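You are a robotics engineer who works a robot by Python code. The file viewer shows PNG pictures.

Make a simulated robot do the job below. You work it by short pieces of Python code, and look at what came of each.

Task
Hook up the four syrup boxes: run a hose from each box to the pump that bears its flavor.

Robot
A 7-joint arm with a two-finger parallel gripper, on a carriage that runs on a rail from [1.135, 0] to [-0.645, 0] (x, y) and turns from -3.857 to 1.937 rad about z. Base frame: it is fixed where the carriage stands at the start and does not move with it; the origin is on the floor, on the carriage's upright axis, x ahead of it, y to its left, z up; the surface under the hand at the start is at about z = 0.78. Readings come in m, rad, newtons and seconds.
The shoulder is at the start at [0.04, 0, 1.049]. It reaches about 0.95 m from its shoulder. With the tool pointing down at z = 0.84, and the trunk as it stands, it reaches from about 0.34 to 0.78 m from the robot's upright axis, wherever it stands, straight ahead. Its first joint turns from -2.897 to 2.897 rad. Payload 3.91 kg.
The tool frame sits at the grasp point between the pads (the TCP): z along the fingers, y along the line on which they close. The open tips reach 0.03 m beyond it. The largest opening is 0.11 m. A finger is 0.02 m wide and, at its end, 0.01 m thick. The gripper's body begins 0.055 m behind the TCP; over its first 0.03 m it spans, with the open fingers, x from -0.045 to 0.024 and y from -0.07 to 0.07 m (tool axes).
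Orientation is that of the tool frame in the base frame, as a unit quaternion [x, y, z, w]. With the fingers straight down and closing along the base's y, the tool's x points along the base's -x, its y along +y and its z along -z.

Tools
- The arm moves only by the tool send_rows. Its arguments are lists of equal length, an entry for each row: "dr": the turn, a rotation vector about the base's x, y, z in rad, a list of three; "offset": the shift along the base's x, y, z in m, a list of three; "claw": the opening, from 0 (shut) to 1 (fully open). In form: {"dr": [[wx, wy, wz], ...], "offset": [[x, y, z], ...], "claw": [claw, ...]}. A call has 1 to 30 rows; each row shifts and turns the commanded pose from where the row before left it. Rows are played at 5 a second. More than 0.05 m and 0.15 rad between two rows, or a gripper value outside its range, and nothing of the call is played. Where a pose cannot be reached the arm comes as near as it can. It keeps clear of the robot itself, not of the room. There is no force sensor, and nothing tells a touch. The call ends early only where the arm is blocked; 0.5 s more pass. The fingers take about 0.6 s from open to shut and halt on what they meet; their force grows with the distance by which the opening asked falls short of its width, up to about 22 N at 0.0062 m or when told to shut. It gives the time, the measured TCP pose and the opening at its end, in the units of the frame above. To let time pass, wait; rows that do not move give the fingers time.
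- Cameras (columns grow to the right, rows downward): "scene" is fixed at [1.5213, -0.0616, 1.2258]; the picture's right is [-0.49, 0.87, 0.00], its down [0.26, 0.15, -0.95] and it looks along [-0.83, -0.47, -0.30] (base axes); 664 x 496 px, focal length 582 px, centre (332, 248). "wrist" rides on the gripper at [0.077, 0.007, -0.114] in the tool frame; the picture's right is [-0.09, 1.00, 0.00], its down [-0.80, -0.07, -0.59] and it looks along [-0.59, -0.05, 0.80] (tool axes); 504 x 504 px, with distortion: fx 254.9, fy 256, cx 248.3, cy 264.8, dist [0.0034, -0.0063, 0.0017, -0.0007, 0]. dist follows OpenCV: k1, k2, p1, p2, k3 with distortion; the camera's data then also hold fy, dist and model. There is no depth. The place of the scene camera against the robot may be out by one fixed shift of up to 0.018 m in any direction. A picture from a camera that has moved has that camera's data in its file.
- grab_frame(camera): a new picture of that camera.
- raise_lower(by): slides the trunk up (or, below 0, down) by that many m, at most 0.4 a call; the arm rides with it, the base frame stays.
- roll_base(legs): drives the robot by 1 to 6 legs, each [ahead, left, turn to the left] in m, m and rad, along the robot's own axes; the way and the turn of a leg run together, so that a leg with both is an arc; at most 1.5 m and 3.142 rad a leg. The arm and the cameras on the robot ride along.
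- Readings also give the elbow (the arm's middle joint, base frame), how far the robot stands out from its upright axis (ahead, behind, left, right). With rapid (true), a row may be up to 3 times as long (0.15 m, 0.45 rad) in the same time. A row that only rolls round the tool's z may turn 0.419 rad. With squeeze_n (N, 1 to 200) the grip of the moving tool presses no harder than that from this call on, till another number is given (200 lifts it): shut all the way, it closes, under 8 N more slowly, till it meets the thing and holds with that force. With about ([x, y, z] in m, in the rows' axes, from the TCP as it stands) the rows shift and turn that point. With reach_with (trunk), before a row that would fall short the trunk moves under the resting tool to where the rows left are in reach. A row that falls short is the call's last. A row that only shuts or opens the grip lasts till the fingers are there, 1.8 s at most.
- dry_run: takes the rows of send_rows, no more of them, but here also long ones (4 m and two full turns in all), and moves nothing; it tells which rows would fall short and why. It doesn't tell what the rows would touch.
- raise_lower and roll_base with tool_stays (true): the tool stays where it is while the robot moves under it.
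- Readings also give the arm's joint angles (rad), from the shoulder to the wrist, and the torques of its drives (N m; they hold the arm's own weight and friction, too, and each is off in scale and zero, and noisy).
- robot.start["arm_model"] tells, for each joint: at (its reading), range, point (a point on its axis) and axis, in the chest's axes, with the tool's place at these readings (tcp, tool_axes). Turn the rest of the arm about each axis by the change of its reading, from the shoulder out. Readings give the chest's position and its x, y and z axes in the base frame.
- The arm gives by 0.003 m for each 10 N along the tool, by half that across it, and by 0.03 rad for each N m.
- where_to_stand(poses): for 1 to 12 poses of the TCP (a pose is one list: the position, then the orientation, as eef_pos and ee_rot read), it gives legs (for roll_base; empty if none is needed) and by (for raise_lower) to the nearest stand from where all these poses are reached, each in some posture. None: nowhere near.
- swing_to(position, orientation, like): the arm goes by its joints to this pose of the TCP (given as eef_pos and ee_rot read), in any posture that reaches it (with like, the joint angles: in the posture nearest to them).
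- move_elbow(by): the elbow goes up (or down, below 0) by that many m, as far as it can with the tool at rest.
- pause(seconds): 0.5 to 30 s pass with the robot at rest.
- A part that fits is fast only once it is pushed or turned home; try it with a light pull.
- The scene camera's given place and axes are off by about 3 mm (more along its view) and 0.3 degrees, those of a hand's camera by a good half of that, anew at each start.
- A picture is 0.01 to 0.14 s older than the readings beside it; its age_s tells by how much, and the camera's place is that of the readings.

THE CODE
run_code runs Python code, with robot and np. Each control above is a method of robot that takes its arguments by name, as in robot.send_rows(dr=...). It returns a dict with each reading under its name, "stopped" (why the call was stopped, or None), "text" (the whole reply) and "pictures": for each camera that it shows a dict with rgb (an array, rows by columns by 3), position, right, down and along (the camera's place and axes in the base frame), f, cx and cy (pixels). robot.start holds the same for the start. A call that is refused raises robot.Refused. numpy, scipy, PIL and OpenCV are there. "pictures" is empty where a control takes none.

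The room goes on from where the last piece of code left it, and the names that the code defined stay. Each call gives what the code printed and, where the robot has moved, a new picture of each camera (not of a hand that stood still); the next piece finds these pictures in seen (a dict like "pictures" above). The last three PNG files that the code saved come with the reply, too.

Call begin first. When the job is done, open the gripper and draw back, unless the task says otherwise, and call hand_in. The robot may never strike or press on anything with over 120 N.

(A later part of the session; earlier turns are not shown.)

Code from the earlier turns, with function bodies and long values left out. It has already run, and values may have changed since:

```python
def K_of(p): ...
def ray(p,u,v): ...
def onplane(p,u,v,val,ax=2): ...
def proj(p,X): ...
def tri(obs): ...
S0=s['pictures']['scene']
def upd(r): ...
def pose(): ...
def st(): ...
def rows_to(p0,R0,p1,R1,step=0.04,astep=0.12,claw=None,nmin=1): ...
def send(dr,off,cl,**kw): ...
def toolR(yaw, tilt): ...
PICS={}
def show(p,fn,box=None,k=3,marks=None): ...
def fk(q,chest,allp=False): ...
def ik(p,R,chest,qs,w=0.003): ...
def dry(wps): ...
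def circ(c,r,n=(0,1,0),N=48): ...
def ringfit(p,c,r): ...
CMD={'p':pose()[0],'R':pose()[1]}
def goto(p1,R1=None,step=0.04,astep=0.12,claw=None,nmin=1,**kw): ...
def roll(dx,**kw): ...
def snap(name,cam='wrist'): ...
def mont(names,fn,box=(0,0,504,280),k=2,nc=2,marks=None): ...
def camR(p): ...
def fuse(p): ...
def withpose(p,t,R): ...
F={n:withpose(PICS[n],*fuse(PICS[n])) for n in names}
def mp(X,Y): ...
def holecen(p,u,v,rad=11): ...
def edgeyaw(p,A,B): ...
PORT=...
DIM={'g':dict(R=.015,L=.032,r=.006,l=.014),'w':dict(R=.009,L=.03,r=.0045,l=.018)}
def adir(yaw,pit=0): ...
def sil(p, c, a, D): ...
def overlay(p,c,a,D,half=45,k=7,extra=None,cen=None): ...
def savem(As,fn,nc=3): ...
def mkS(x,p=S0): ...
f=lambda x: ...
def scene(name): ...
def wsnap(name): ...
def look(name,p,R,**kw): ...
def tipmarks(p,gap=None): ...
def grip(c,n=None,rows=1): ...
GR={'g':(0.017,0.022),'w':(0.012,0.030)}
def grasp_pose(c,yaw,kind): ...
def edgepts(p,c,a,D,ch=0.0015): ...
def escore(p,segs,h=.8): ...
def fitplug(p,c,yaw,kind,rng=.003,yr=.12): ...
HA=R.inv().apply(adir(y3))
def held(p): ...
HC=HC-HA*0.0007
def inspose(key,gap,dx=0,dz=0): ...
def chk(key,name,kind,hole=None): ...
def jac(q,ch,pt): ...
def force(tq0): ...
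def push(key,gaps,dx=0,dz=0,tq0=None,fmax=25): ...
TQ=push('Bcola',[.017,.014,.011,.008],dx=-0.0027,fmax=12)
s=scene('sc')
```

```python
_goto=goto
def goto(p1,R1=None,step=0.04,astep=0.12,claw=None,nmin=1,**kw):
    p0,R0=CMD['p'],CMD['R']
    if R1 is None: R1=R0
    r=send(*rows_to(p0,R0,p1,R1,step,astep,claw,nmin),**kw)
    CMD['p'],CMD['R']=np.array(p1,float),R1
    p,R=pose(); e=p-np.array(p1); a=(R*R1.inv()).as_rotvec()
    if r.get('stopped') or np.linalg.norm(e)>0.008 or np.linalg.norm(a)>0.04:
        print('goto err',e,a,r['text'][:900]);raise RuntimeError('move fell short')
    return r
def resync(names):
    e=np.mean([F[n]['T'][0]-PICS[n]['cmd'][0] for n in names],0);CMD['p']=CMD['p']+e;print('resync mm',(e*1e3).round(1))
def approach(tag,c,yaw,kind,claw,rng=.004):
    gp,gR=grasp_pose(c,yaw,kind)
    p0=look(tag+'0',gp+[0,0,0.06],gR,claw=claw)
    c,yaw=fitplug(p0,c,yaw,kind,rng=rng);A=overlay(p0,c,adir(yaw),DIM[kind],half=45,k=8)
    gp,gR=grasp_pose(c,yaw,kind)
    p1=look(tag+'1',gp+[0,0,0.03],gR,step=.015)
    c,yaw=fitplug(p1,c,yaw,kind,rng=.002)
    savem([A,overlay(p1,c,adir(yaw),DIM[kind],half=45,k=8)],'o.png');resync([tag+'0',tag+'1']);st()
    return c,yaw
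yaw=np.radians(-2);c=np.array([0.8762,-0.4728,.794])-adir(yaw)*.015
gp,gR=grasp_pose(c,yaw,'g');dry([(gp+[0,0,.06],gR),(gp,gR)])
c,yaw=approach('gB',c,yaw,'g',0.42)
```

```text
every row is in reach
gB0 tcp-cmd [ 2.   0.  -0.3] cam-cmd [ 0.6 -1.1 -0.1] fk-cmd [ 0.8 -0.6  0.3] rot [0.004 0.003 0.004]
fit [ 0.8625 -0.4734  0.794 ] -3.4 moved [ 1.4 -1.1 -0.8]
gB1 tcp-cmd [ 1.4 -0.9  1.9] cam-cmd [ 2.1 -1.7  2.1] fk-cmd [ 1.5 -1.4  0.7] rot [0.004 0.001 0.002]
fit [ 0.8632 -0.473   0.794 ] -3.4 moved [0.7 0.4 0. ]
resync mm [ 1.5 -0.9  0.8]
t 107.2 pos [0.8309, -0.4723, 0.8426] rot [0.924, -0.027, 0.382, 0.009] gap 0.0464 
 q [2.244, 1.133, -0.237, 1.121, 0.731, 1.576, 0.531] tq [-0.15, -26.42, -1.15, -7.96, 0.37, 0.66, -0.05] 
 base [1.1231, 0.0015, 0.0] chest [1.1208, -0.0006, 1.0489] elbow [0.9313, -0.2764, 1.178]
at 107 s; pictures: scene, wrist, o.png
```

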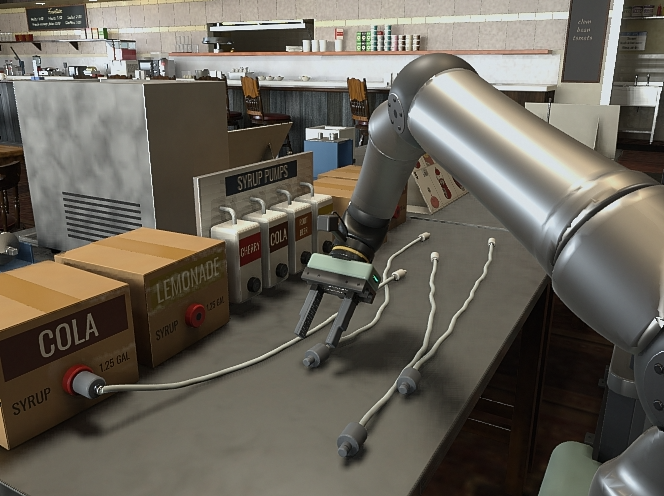

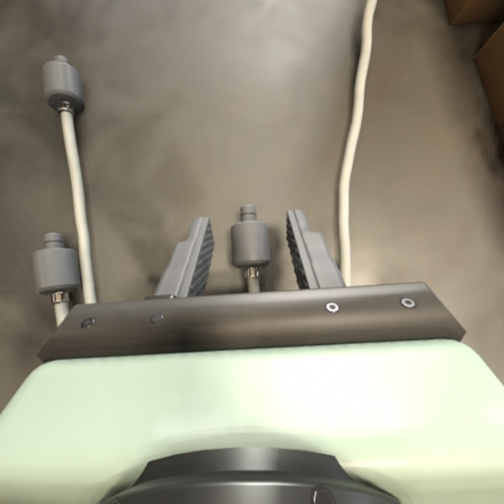

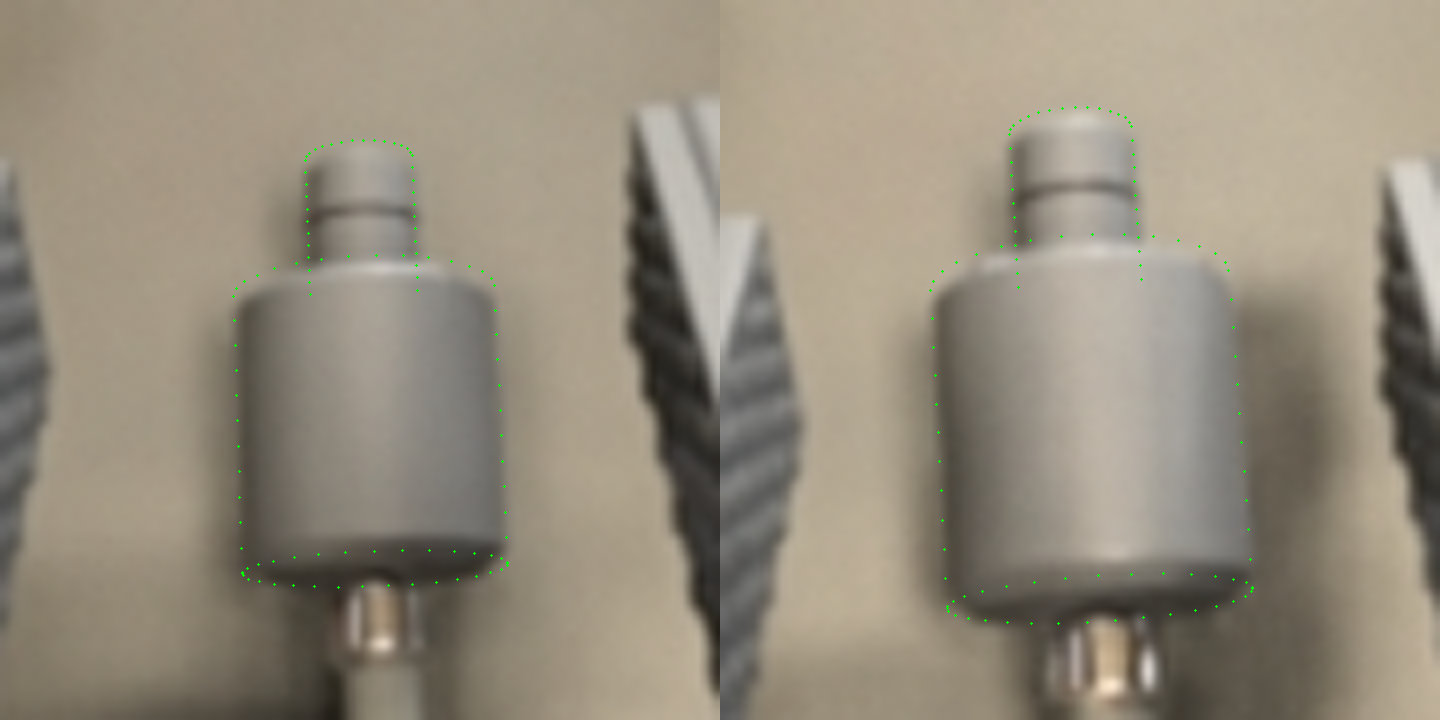

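```python
GR['g']=(0.0175,0.0235)
def take(tag,c,yaw,kind,lift=0.045):
    global HC,HA
    gp,gR=grasp_pose(c,yaw,kind)
    p2=look(tag+'2',gp,gR,step=.006)
    grip(0,200,2);upd(robot.pause(seconds=.5));p3=wsnap(tag+'3')
    t,R=p3['T'];t=(2*t+p2['T'][0])/3;p3=withpose(p3,t,R)
    c3,y3=fitplug(p3,c,yaw,kind,rng=.002,yr=.06)
    HC=R.inv().apply(c3-t-adir(y3)*.0007);HC[1]=0.0001;HA=R.inv().apply(adir(y3));HA[1]=0;print('HC',HC,HA)
    goto(gp+[0,0,lift],step=.01);upd(robot.pause(seconds=.5));p4=wsnap(tag+'4')
    savem([overlay(q,*held(q),DIM[kind],half=45,k=8) for q in(p3,p4)],'o1.png')
def viserr(key,w,kind):
    # where the hole really is in this picture, taken on the port's plane / at the port's height
    P,yw=PORT[key];a=adir(np.radians(yw));b=np.cross([0,0,1],a)
    uv=holecen(w,*proj(w,P)) if kind=='g' else ringfit(w,P,.0048)[0]
    X=onplane(w,*uv,P[2]);c,ax=held(w);tip=c+ax*DIM[kind]['l']
    print('hole px',uv.round(1),'pred',proj(w,P).round(1),'hole seen along/left mm',((X-P)@a*1e3).round(1),((X-P)@b*1e3).round(1))
    return (tip-X)@b,(tip-P)[2],(X-c)@a
take('gB',c,yaw,'g')
goto(*inspose('Blem',0.075,dz=.008),step=.015,astep=.1)
w=look('iB00',*inspose('Blem',0.045),step=.01);print(viserr('Blem',w,'g'))
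goto(*inspose('Blem',0.032),step=.005)
w,s=chk('Blem','iB0','g');e=viserr('Blem',w,'g');print(e);st()
```

```text
gB2 tcp-cmd [ 0.  -1.   1.2] cam-cmd [-0.5 -1.8 -0.7] fk-cmd [-0.3 -0.5  0.3] rot [0.004 0.001 0.002]
gap 0.0267
gB3 tcp-cmd [ 0.  -1.   1.2] cam-cmd [-0.4 -1.8 -0.7] fk-cmd [-0.3 -0.5  0.3] rot [0.004 0.001 0.002]
fit [ 0.8626 -0.474   0.794 ] -1.2 moved [-0.6 -1.   1.3]
HC [0.0113 0.0001 0.0353] [0.7074 0.     0.7059]
gB4 tcp-cmd [-0.3 -0.1 -0.8] cam-cmd [ 0.4 -1.5  0.1] fk-cmd [-0.3 -0.5  0.6] rot [0.005 0.001 0.   ]
iB00 tcp-cmd [-0.2 -0.8  1. ] cam-cmd [ 0.6 -0.2 -1. ] fk-cmd [-0.2 -1.   0.3] rot [ 0.001 -0.004  0.004]
hole px [244.4 144.1] pred [243.8 144. ] hole seen along/left mm -0.1 -0.4
(np.float64(0.0007138109920049487), np.float64(9.331809324875096e-05), np.float64(0.04425740190576784))
iB0 tcp-cmd [0.3 0.4 1.1] cam-cmd [ 0.1  1.1 -0.3] fk-cmd [-0.6 -0.4  1.2] rot [ 0.001 -0.003  0.002]
face gap mm 32.4 tip left/up mm 0.2 0.7 axis err [0.1 0.1] tq [-0.22, -23.39, -0.54, -7.84, 0.27, 0.51, -0.03]
hole px [245.4 161.2] pred [244.7 161.5] hole seen along/left mm 0.2 -0.4
(np.float64(0.0006511165212716081), np.float64(0.0007394293650069272), np.float64(0.03257310992858186))
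t 119.2 pos [0.8872, -0.6039, 0.8487] rot [0.666, -0.641, 0.277, 0.264] gap 0.0265 
 q [2.04, 0.846, -0.108, 1.717, 1.841, 0.482, 0.894] tq [-0.22, -23.39, -0.54, -7.84, 0.27, 0.51, -0.03] 
 base [1.1231, 0.0015, 0.0] chest [1.1207, -0.0006, 1.0491] elbow [1.0185, -0.2756, 1.2737]
at 119 s; pictures: scene, wrist, o1.png, o.png
```

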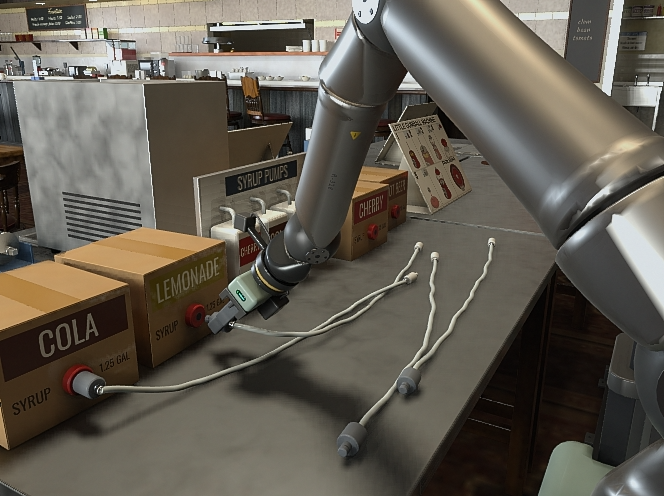

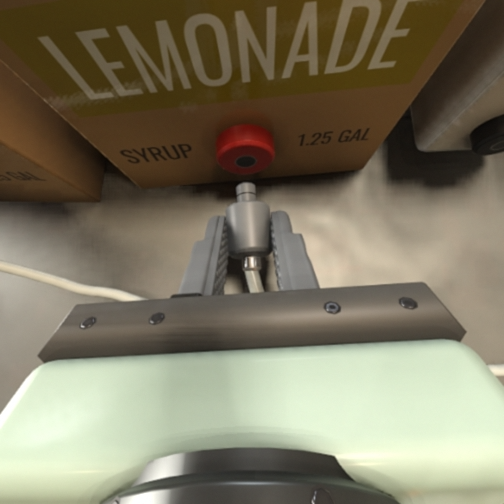

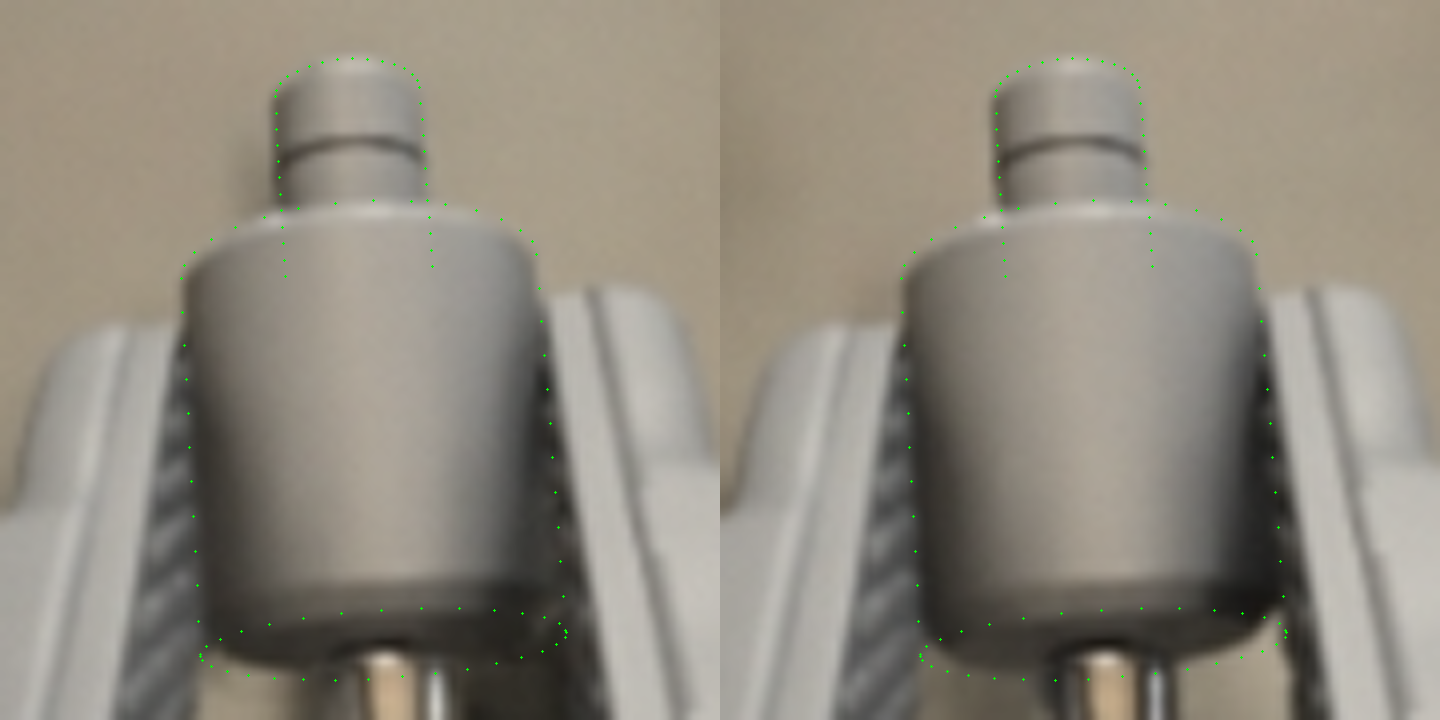

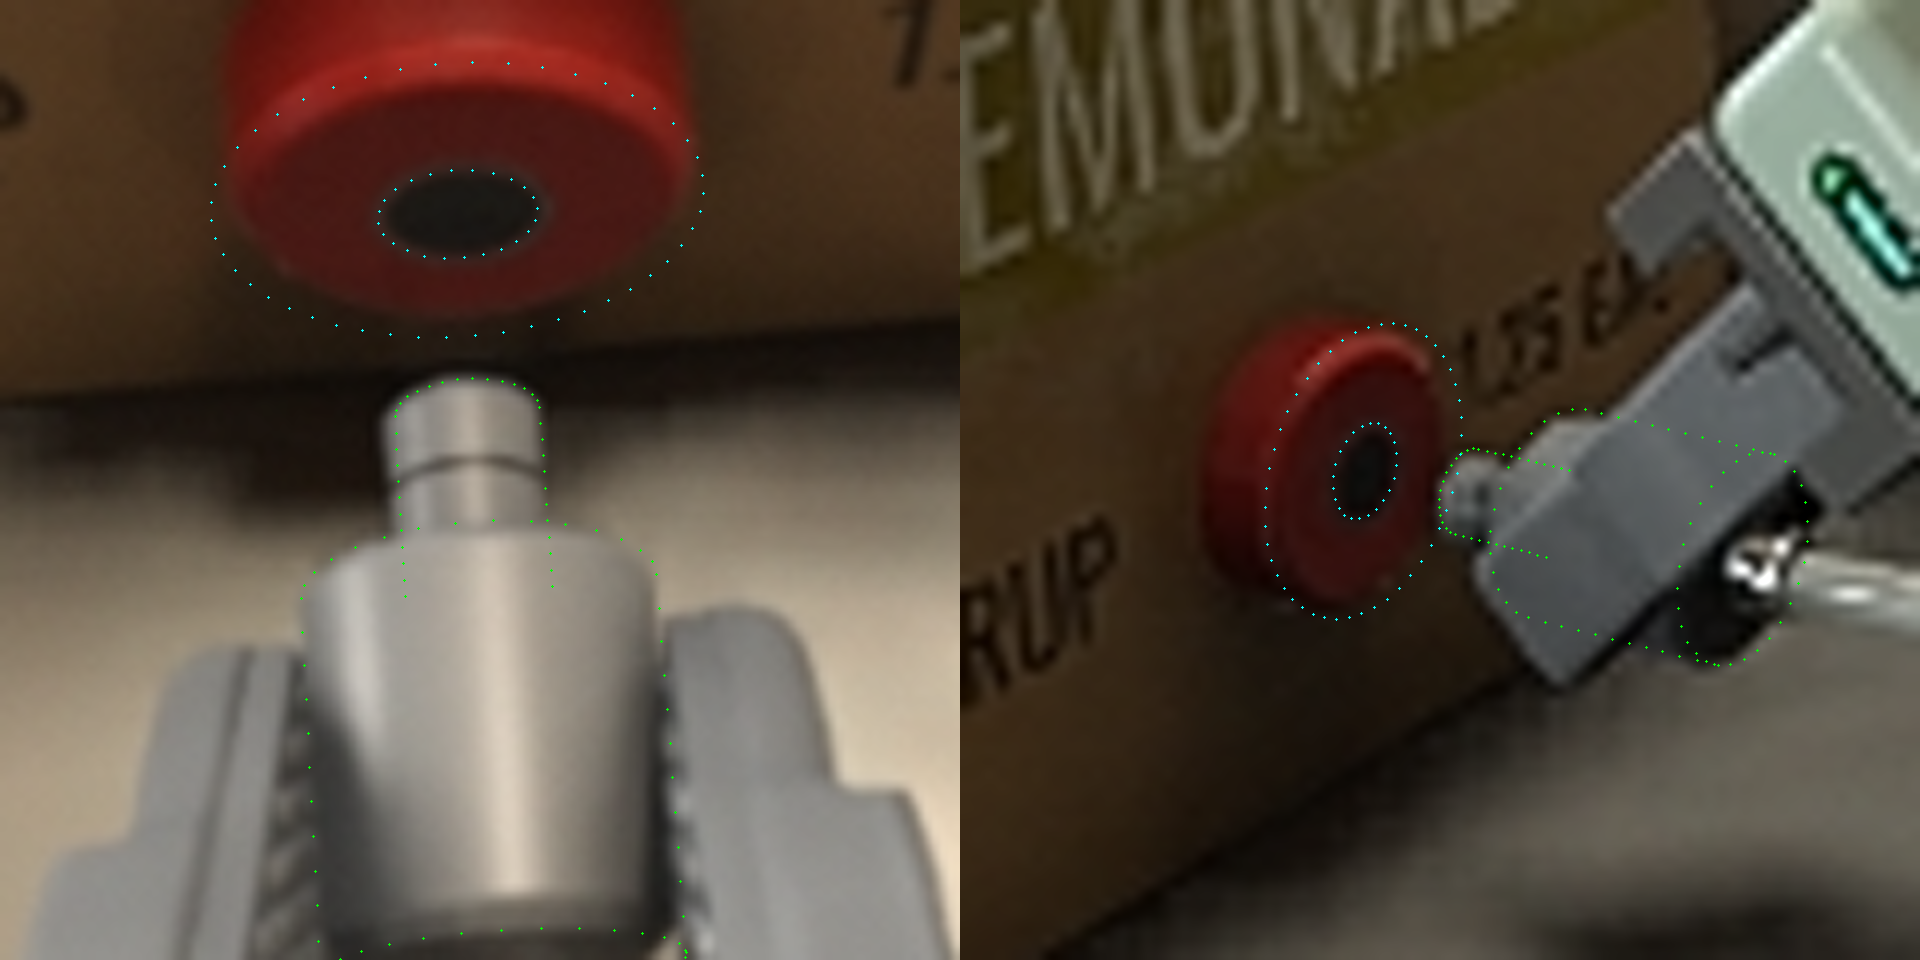

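```python
DX,DZ=-0.0009,0.0003
goto(*inspose('Blem',0.020,DX,DZ),step=.004);upd(robot.pause(seconds=.5))
TQ=push('Blem',[.016,.013,.010,.007],DX,DZ,fmax=11)
if abs(force(TQ)[1])<11:
    push('Blem',[.004,.002,0,-.002,-.003,-.004,-.005,-.006],DX,DZ,TQ,fmax=21)
w,s=chk('Blem','iB3','g')
```

```text
cmd 16.0 meas 16.3 left -0.8 up 0.9  F along 1.3 left -0.4 up -0.5 0.0263
cmd 13.0 meas 13.8 left -0.8 up -0.3  F along 3.4 left 0.0 up -1.2 0.0263
cmd 10.0 meas 10.8 left -1.0 up -0.4  F along 6.0 left -0.3 up 0.7 0.0263
cmd 7.0 meas 8.5 left -1.3 up -0.6  F along 7.0 left -0.4 up 0.7 0.0263
cmd 4.0 meas 6.6 left -1.3 up -0.2  F along 8.2 left -0.5 up 1.3 0.0263
cmd 2.0 meas 5.6 left -0.2 up -0.5  F along 11.7 left -0.9 up 0.5 0.0263
cmd 0.0 meas 5.4 left -0.8 up -1.0  F along 13.4 left -1.2 up 0.4 0.0263
cmd -2.0 meas 1.9 left -1.3 up -0.7  F along 15.2 left -2.3 up 0.1 0.0263
cmd -3.0 meas 1.8 left -1.2 up -1.1  F along 14.7 left -1.9 up 0.2 0.0263
cmd -4.0 meas 0.6 left -0.5 up -0.1  F along 13.1 left -2.1 up 1.7 0.0263
cmd -5.0 meas 0.8 left -0.4 up -0.7  F along 20.2 left -3.9 up -0.9 0.0263
cmd -6.0 meas 0.8 left -0.6 up -0.7  F along 18.5 left -3.6 up 0.0 0.0263
iB3 tcp-cmd [-0.3  6.6  0.7] cam-cmd [0.7 6.1 0.1] fk-cmd [ 0.3  6.5 -2. ] rot [ 0.012 -0.002 -0.002]
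face gap mm 0.6 tip left/up mm -0.1 -0.6 axis err [ 0.  -0.6] tq [-4.11, -28.19, 1.37, -15.66, 1.37, 1.19, -0.03]
at 129 s; pictures: scene, wrist, o.png
```

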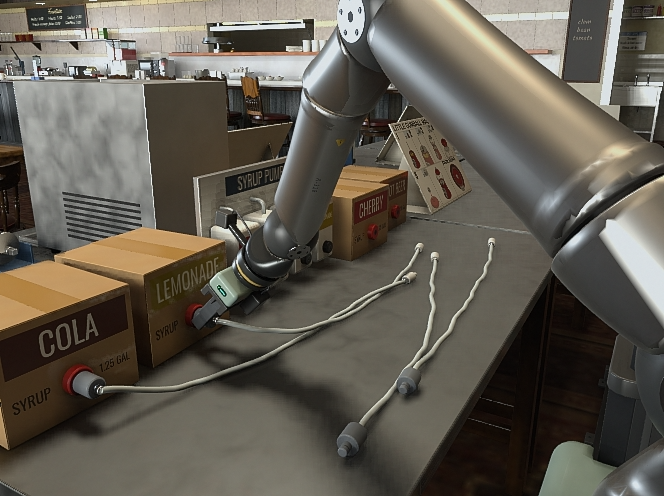

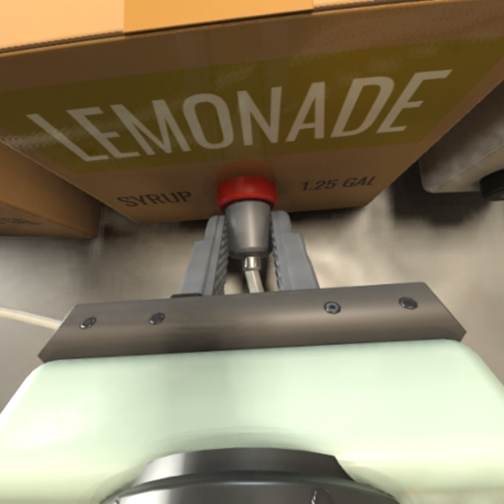

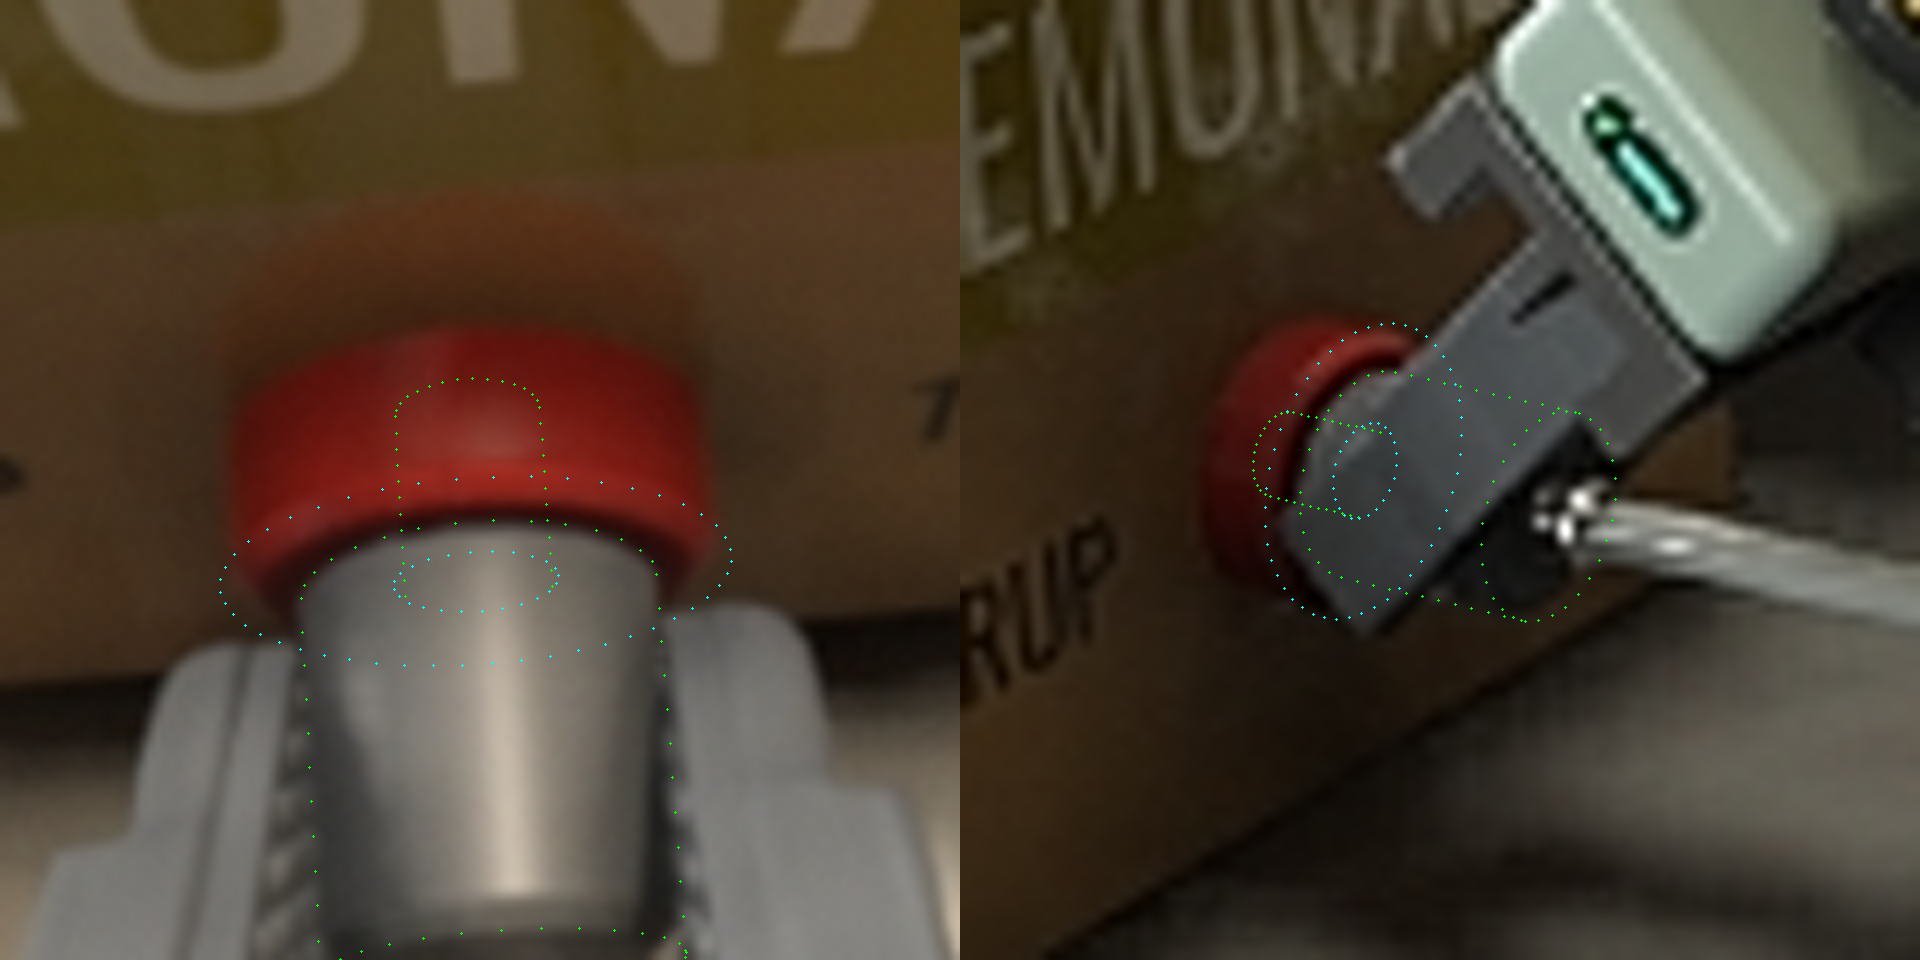

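```python
def finish(key,tag,g0,DX,DZ,TQ,claw,pull=10):
    wsnap(tag+'4');g=g0
    for i in range(10):
        g+=0.003 if i<2 else 0.0015
        push(key,[g],DX,DZ,TQ,fmax=40)
        if force(TQ)[1]>pull-1: break
    upd(robot.pause(seconds=.5));wsnap(tag+'5')
    push(key,[g0+.0035],DX,DZ,TQ,fmax=40)
    grip(claw,rows=2)
    goto(CMD['p']-CMD['R'].apply([0,0,0.03]),step=.01);upd(robot.pause(seconds=.5));wsnap(tag+'6')
    savem([show(F[tag+n],'/tmp/x.jpg',box=(208,135,288,285),k=6) for n in'456'],'o.png')
push('Blem',[-.007],DX,DZ,TQ,fmax=40)
finish('Blem','iB',-.007,DX,DZ,TQ,0.42)
goto(CMD['p']+[0,0.08,0.1]);st()
```

```text
cmd -7.0 meas 0.3 left -0.4 up -0.0  F along 23.5 left -5.1 up -1.0 0.0263
iB4 tcp-cmd [-0.3  7.6  0.7] cam-cmd [1.1 7.1 0.1] fk-cmd [ 0.4  6.4 -0.5] rot [ 0.013 -0.005  0.003]
cmd -4.0 meas 0.0 left -0.5 up 0.5  F along 14.4 left -3.4 up 1.8 0.0263
cmd -1.0 meas 0.1 left -0.8 up 0.1  F along 4.7 left -1.7 up 3.7 0.0263
cmd 0.5 meas -0.1 left -0.0 up -0.1  F along 0.3 left -0.1 up 4.6 0.0263
cmd 2.0 meas 0.3 left -0.9 up 0.4  F along -5.2 left 0.7 up 4.8 0.0263
cmd 3.5 meas 0.1 left -0.8 up 0.6  F along -8.3 left 0.7 up 5.4 0.0263
cmd 5.0 meas 0.2 left -0.6 up 0.4  F along -12.0 left 2.2 up 5.8 0.0263
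iB5 tcp-cmd [ 0.3 -3.8  0.2] cam-cmd [ 0.9 -4.8  0.3] fk-cmd [-0.9 -4.4 -0.6] rot [ 0.001 -0.003  0.002]
cmd -3.5 meas 0.9 left -0.7 up -0.9  F along 14.0 left -4.3 up -0.7 0.0263
gap 0.0465
iB6 tcp-cmd [ 0.   0.8 -0.1] cam-cmd [0.4 0.6 0.6] fk-cmd [ 0.9  0.3 -1.3] rot [0.004 0.003 0.006]
t 136.8 pos [0.8864, -0.5376, 0.9711] rot [0.668, -0.64, 0.273, 0.264] gap 0.0465 
 q [2.051, 0.513, -0.175, 1.916, 1.517, 0.52, 1.175] tq [-0.29, -18.82, -0.85, -8.78, 0.26, 0.34, -0.02] 
 base [1.1231, 0.0015, 0.0] chest [1.1216, -0.0004, 1.0464] elbow [1.0548, -0.1926, 1.3617]
at 137 s; pictures: scene, wrist, o.png
```

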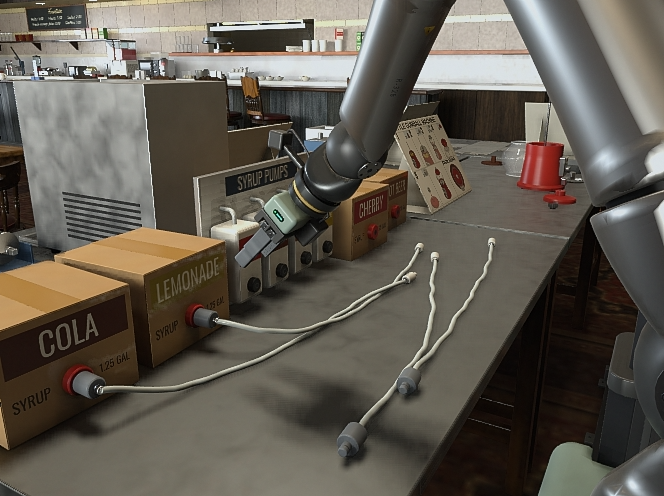

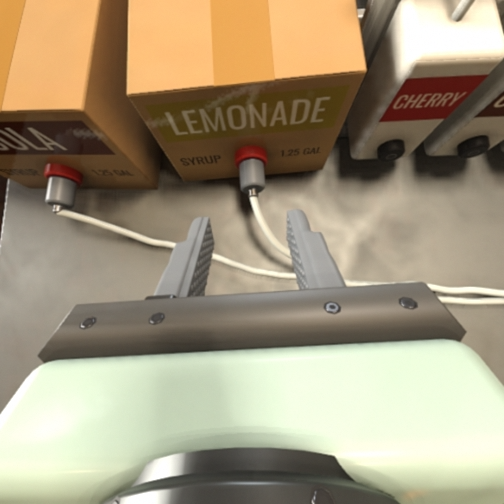

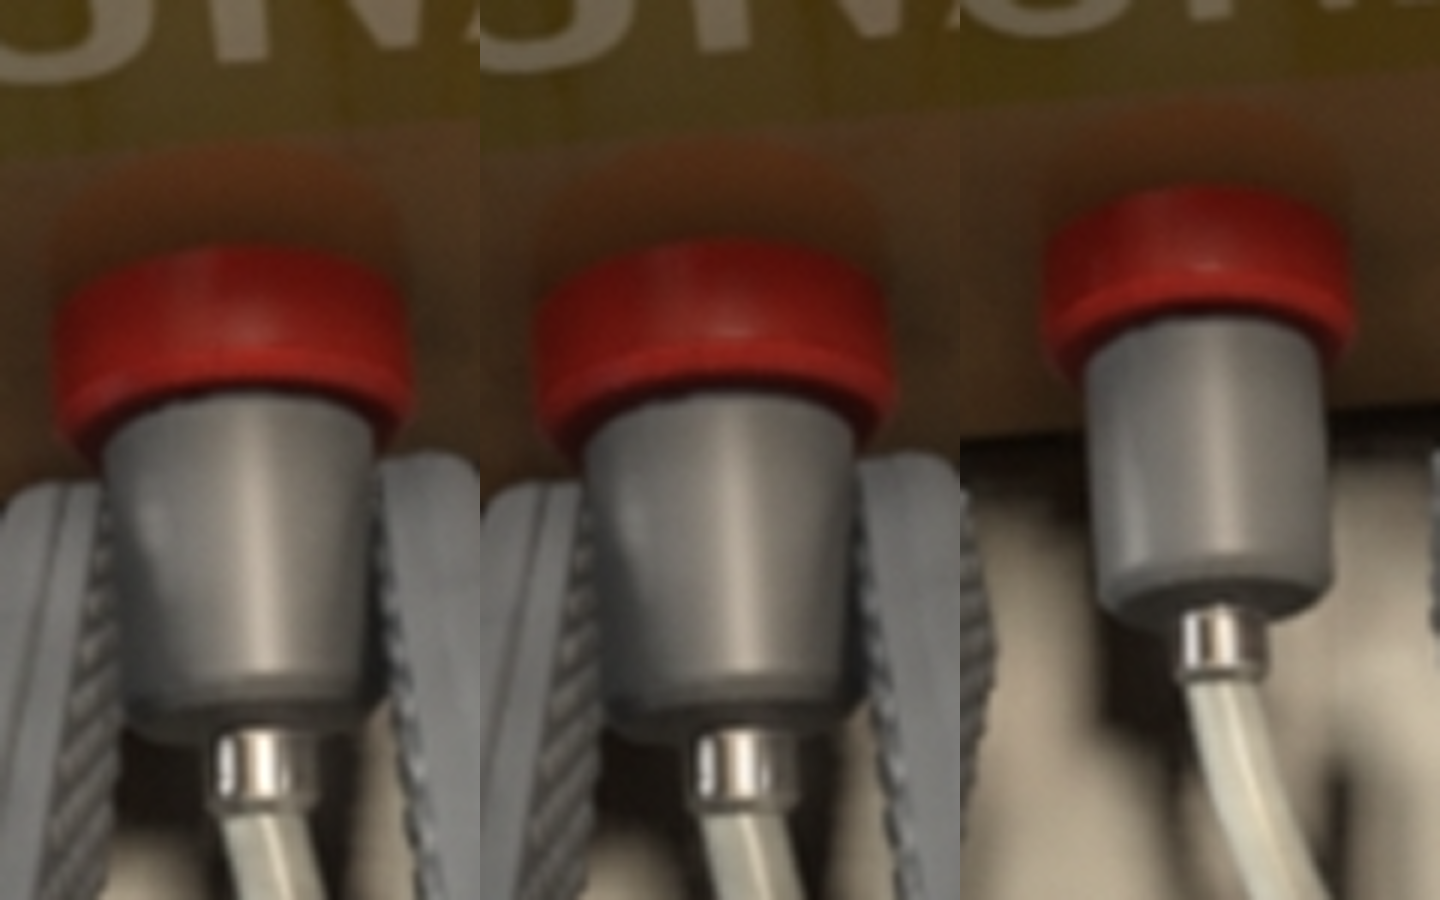

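```python
goto([0.9,-0.48,1.03],toolR(0,np.radians(15)),claw=1)
goto([0.95,-0.48,1.03],toolR(np.radians(90),0))
goto([1.0,-0.48,1.0],toolR(np.radians(180),np.radians(20)))
roll(-0.25);p=wsnap('t1');show(p,'o1.png',box=(0,0,504,300),k=3)
roll(-0.25);p=wsnap('t2');show(p,'o2.png',box=(0,0,504,300),k=3);st()
```

```text
t1 tcp-cmd [ 1.4  0.  -0.2] cam-cmd [3.  1.7 0.4] fk-cmd [2.  0.9 0.9] rot [-0.004 -0.003  0.001]
t2 tcp-cmd [3.3 0.2 0.2] cam-cmd [ 5.9 -0.1  1. ] fk-cmd [ 2.   1.1 -0.3] rot [-0.007 -0.003  0.007]
t 150.2 pos [0.5042, -0.4797, 1.0003] rot [-0.003, 0.985, -0.004, -0.172] gap 0.1101 
 q [1.911, 0.396, 0.19, 1.845, -0.532, 0.913, -1.408] tq [-0.4, -17.2, 0.06, -8.79, -0.54, 0.07, -0.02] 
 base [0.6264, 0.0031, -0.001] chest [0.6225, 0.0002, 1.0478] elbow [0.6084, -0.1731, 1.3856]
at 150 s; pictures: scene, wrist, o1.png, o2.png
```

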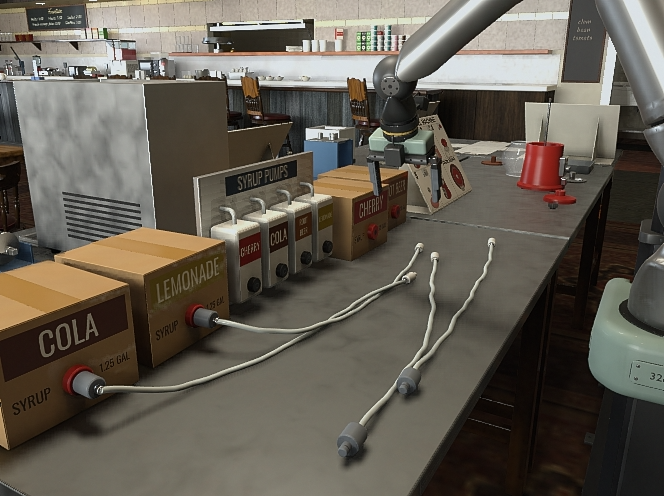

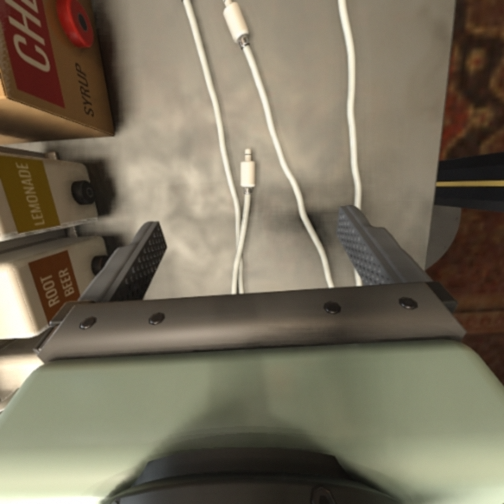

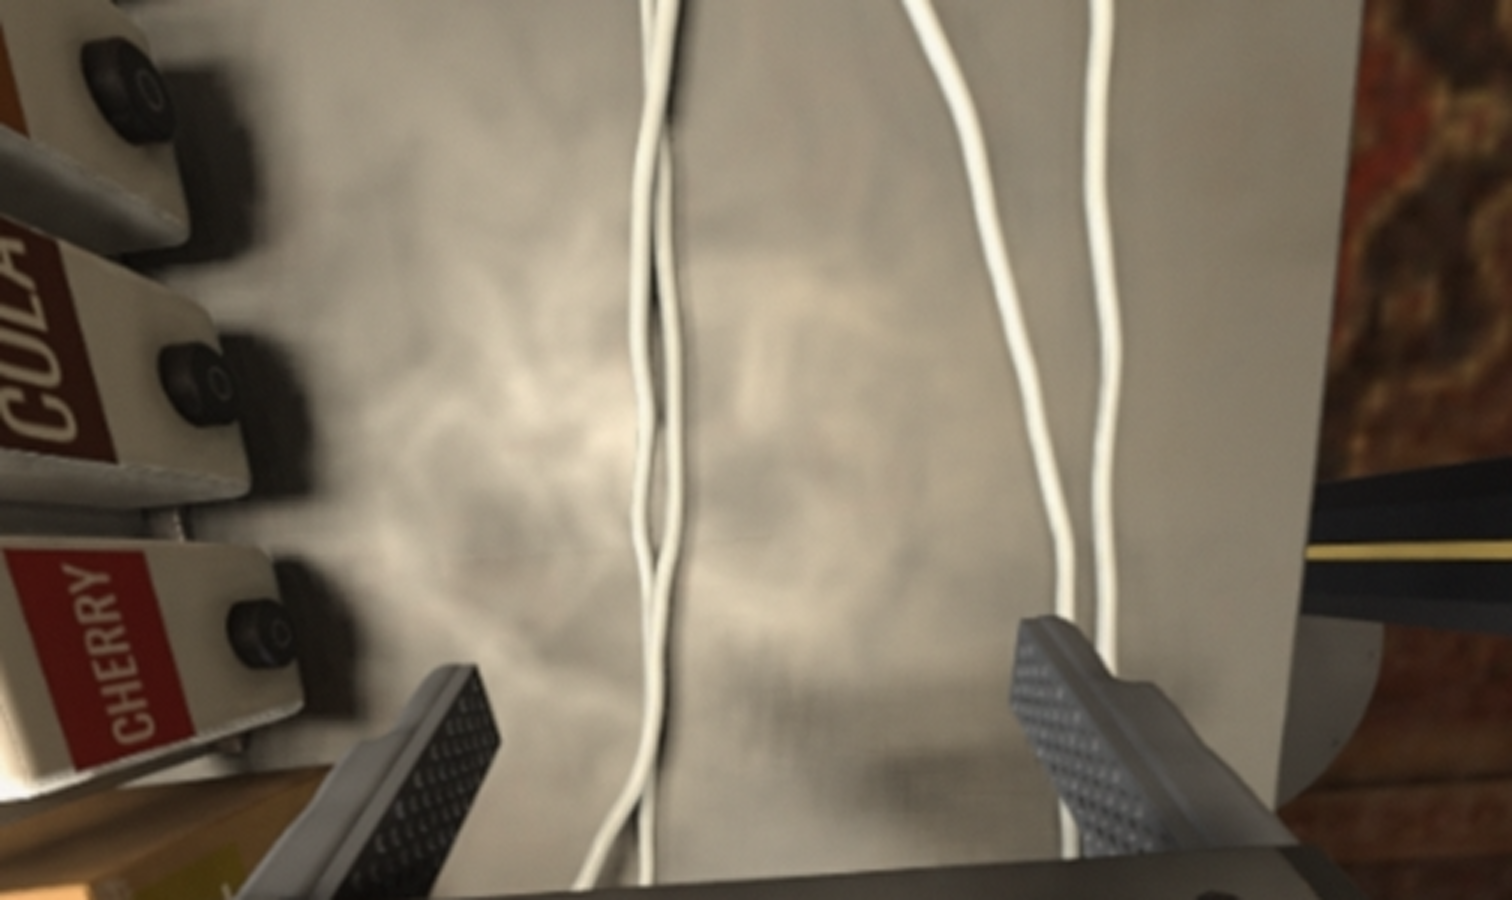

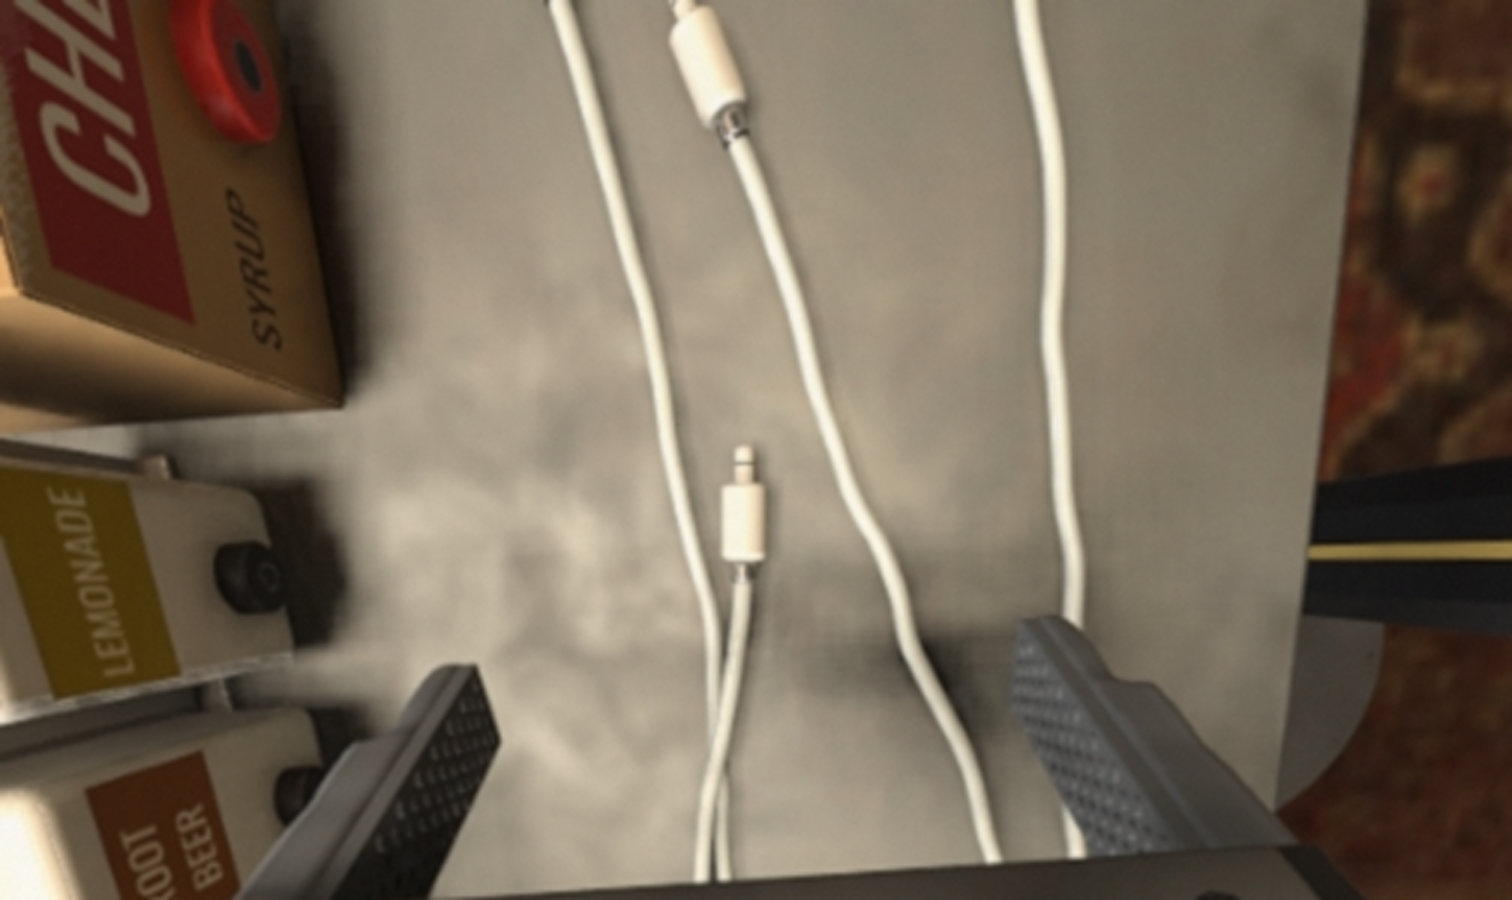

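```python
p=F['t2'];resync(['t2'])
Z=0.788
tip=onplane(p,744/3-.33,446/3-.33,Z);fr=onplane(p,744/3-.33,483/3-.33,Z);re=onplane(p,743/3-.33,562/3-.33,Z)
print(tip,fr,re,np.linalg.norm(onplane(p,722/3,520/3,Z)-onplane(p,765/3,520/3,Z)))
d=tip-re;yaw=np.arctan2(d[1],d[0]);print(np.degrees(yaw));c=fr
goto([0.55,-0.48,0.97],toolR(yaw,np.radians(30)),claw=.3)
roll(-0.27);st()
gp,gR=grasp_pose(c,yaw,'w')
p=look('wA00',gp+[0,0,.05],gR);p2=look('wA01',gp+[0.0,0.05,.04],gR);p3=look('wA02',gp+[0.05,0.0,.03],gR)
DIM['w']=dict(R=.008,L=.028,r=.004,l=.015)
savem([overlay(F[n],c,adir(yaw),DIM['w'],half=40,k=8) for n in['t2','wA00','wA01','wA02']],'o.png',2);st()
```

```text
resync mm [3.8 0.5 0.3]
[ 0.4219 -0.4816  0.788 ] [ 0.4362 -0.4827  0.788 ] [ 0.4679 -0.4857  0.788 ] 0.018433264159173145
174.90384926013385
t 154.0 pos [0.2793, -0.4817, 0.9692] rot [0.04, 0.965, 0.008, -0.259] gap 0.033 
 q [1.686, 0.464, 0.115, 1.881, -0.717, 0.972, -1.03] tq [-0.27, -17.44, -0.1, -8.26, -0.6, 0.26, -0.04] 
 base [0.3499, -0.0004, 0.001] chest [0.3522, 0.0001, 1.0483] elbow [0.3706, -0.2036, 1.3705]
wA00 tcp-cmd [-1.1 -0.9  0. ] cam-cmd [-0.5  0.1  0.2] fk-cmd [-0.6 -1.  -1.2] rot [-0.005  0.001  0.004]
wA01 tcp-cmd [-1.6 -0.9 -0.8] cam-cmd [ 0.9 -1.6 -0.5] fk-cmd [-2.4 -2.1 -0.2] rot [-0.005  0.001  0.004]
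wA02 tcp-cmd [-1.2 -0.9  0. ] cam-cmd [0.2 0.4 0.3] fk-cmd [-2.3 -0.4  0. ] rot [-0.005 -0.     0.004]
t 158.7 pos [0.5181, -0.4865, 0.8393] rot [0.04, 0.923, 0.014, -0.382] gap 0.033 
 q [1.166, 0.915, 0.134, 1.6, -0.773, 1.276, -0.483] tq [-0.05, -23.35, 0.17, -6.24, -0.53, 0.59, -0.05] 
 base [0.3519, -0.0016, -0.002] chest [0.3507, -0.0007, 1.0488] elbow [0.5243, -0.2972, 1.2496]
at 159 s; pictures: scene, wrist, o.png
```

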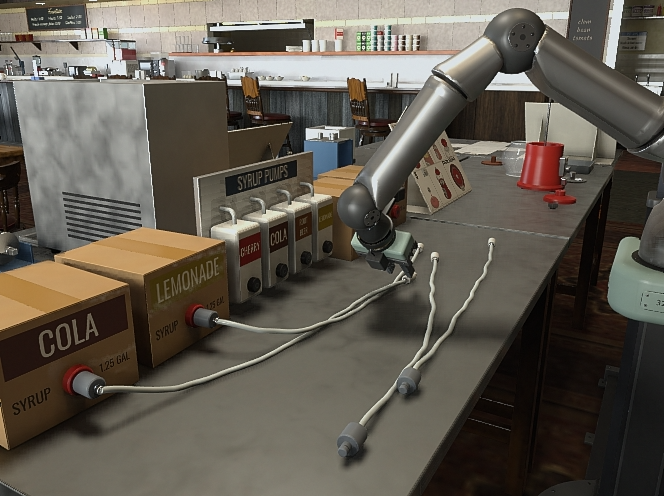

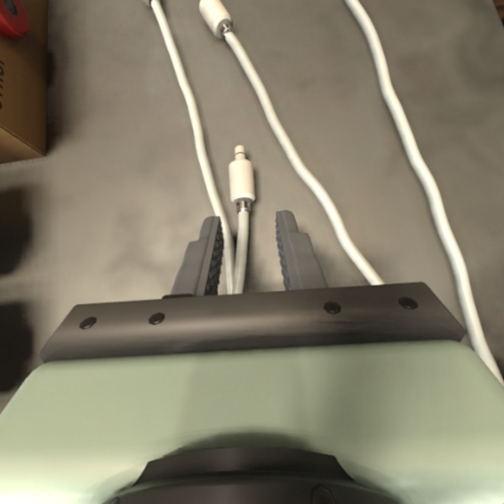

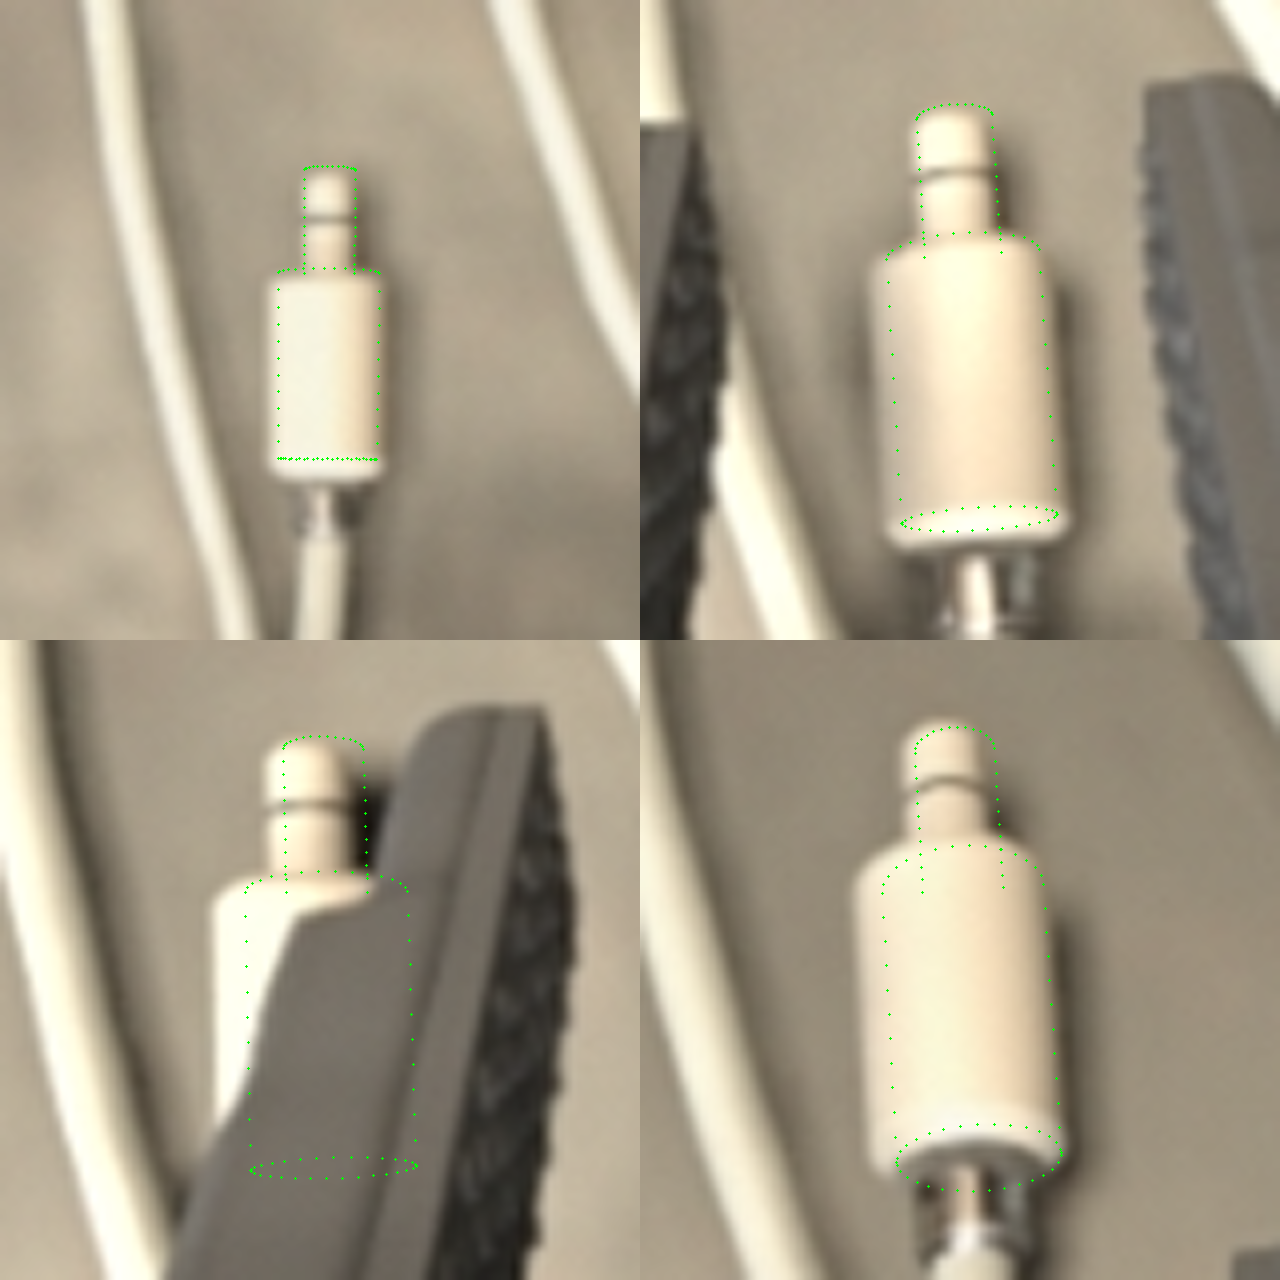

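```python
DIM['w']=dict(R=.009,L=.030,r=.004,l=.015);c[2]=.789
fs=[fitplug(F[n],c,yaw,'w',rng=.002) for n in['t2','wA00','wA02']]
c=np.mean([f[0] for f in fs[1:]],0);yaw=np.mean([f[1] for f in fs])
savem([overlay(F[n],c,adir(yaw),DIM['w'],half=40,k=8) for n in['t2','wA00','wA01','wA02']],'o.png',2)
a=adir(yaw);b=np.cross([0,0,1],a)
for uv in[(199,140),(205,168),(212,194),(220,213)]:
    X=onplane(F['wA02'],*uv,.784);print('hose B along/left',((X-c)@a*1e3).round(1),((X-c)@b*1e3).round(1))
```

```text
fit [ 0.4371 -0.4835  0.789 ] 175.7 moved [-1.   0.7  0.5]
fit [ 0.4368 -0.4834  0.789 ] 175.5 moved [-0.7  0.6  0.3]
fit [ 0.4353 -0.484   0.789 ] 175.2 moved [0.8 1.4 0.2]
hose B along/left 29.1 33.5
hose B along/left 3.6 29.5
hose B along/left -19.3 24.8
hose B along/left -35.8 19.2
at 159 s; pictures: o.png
```

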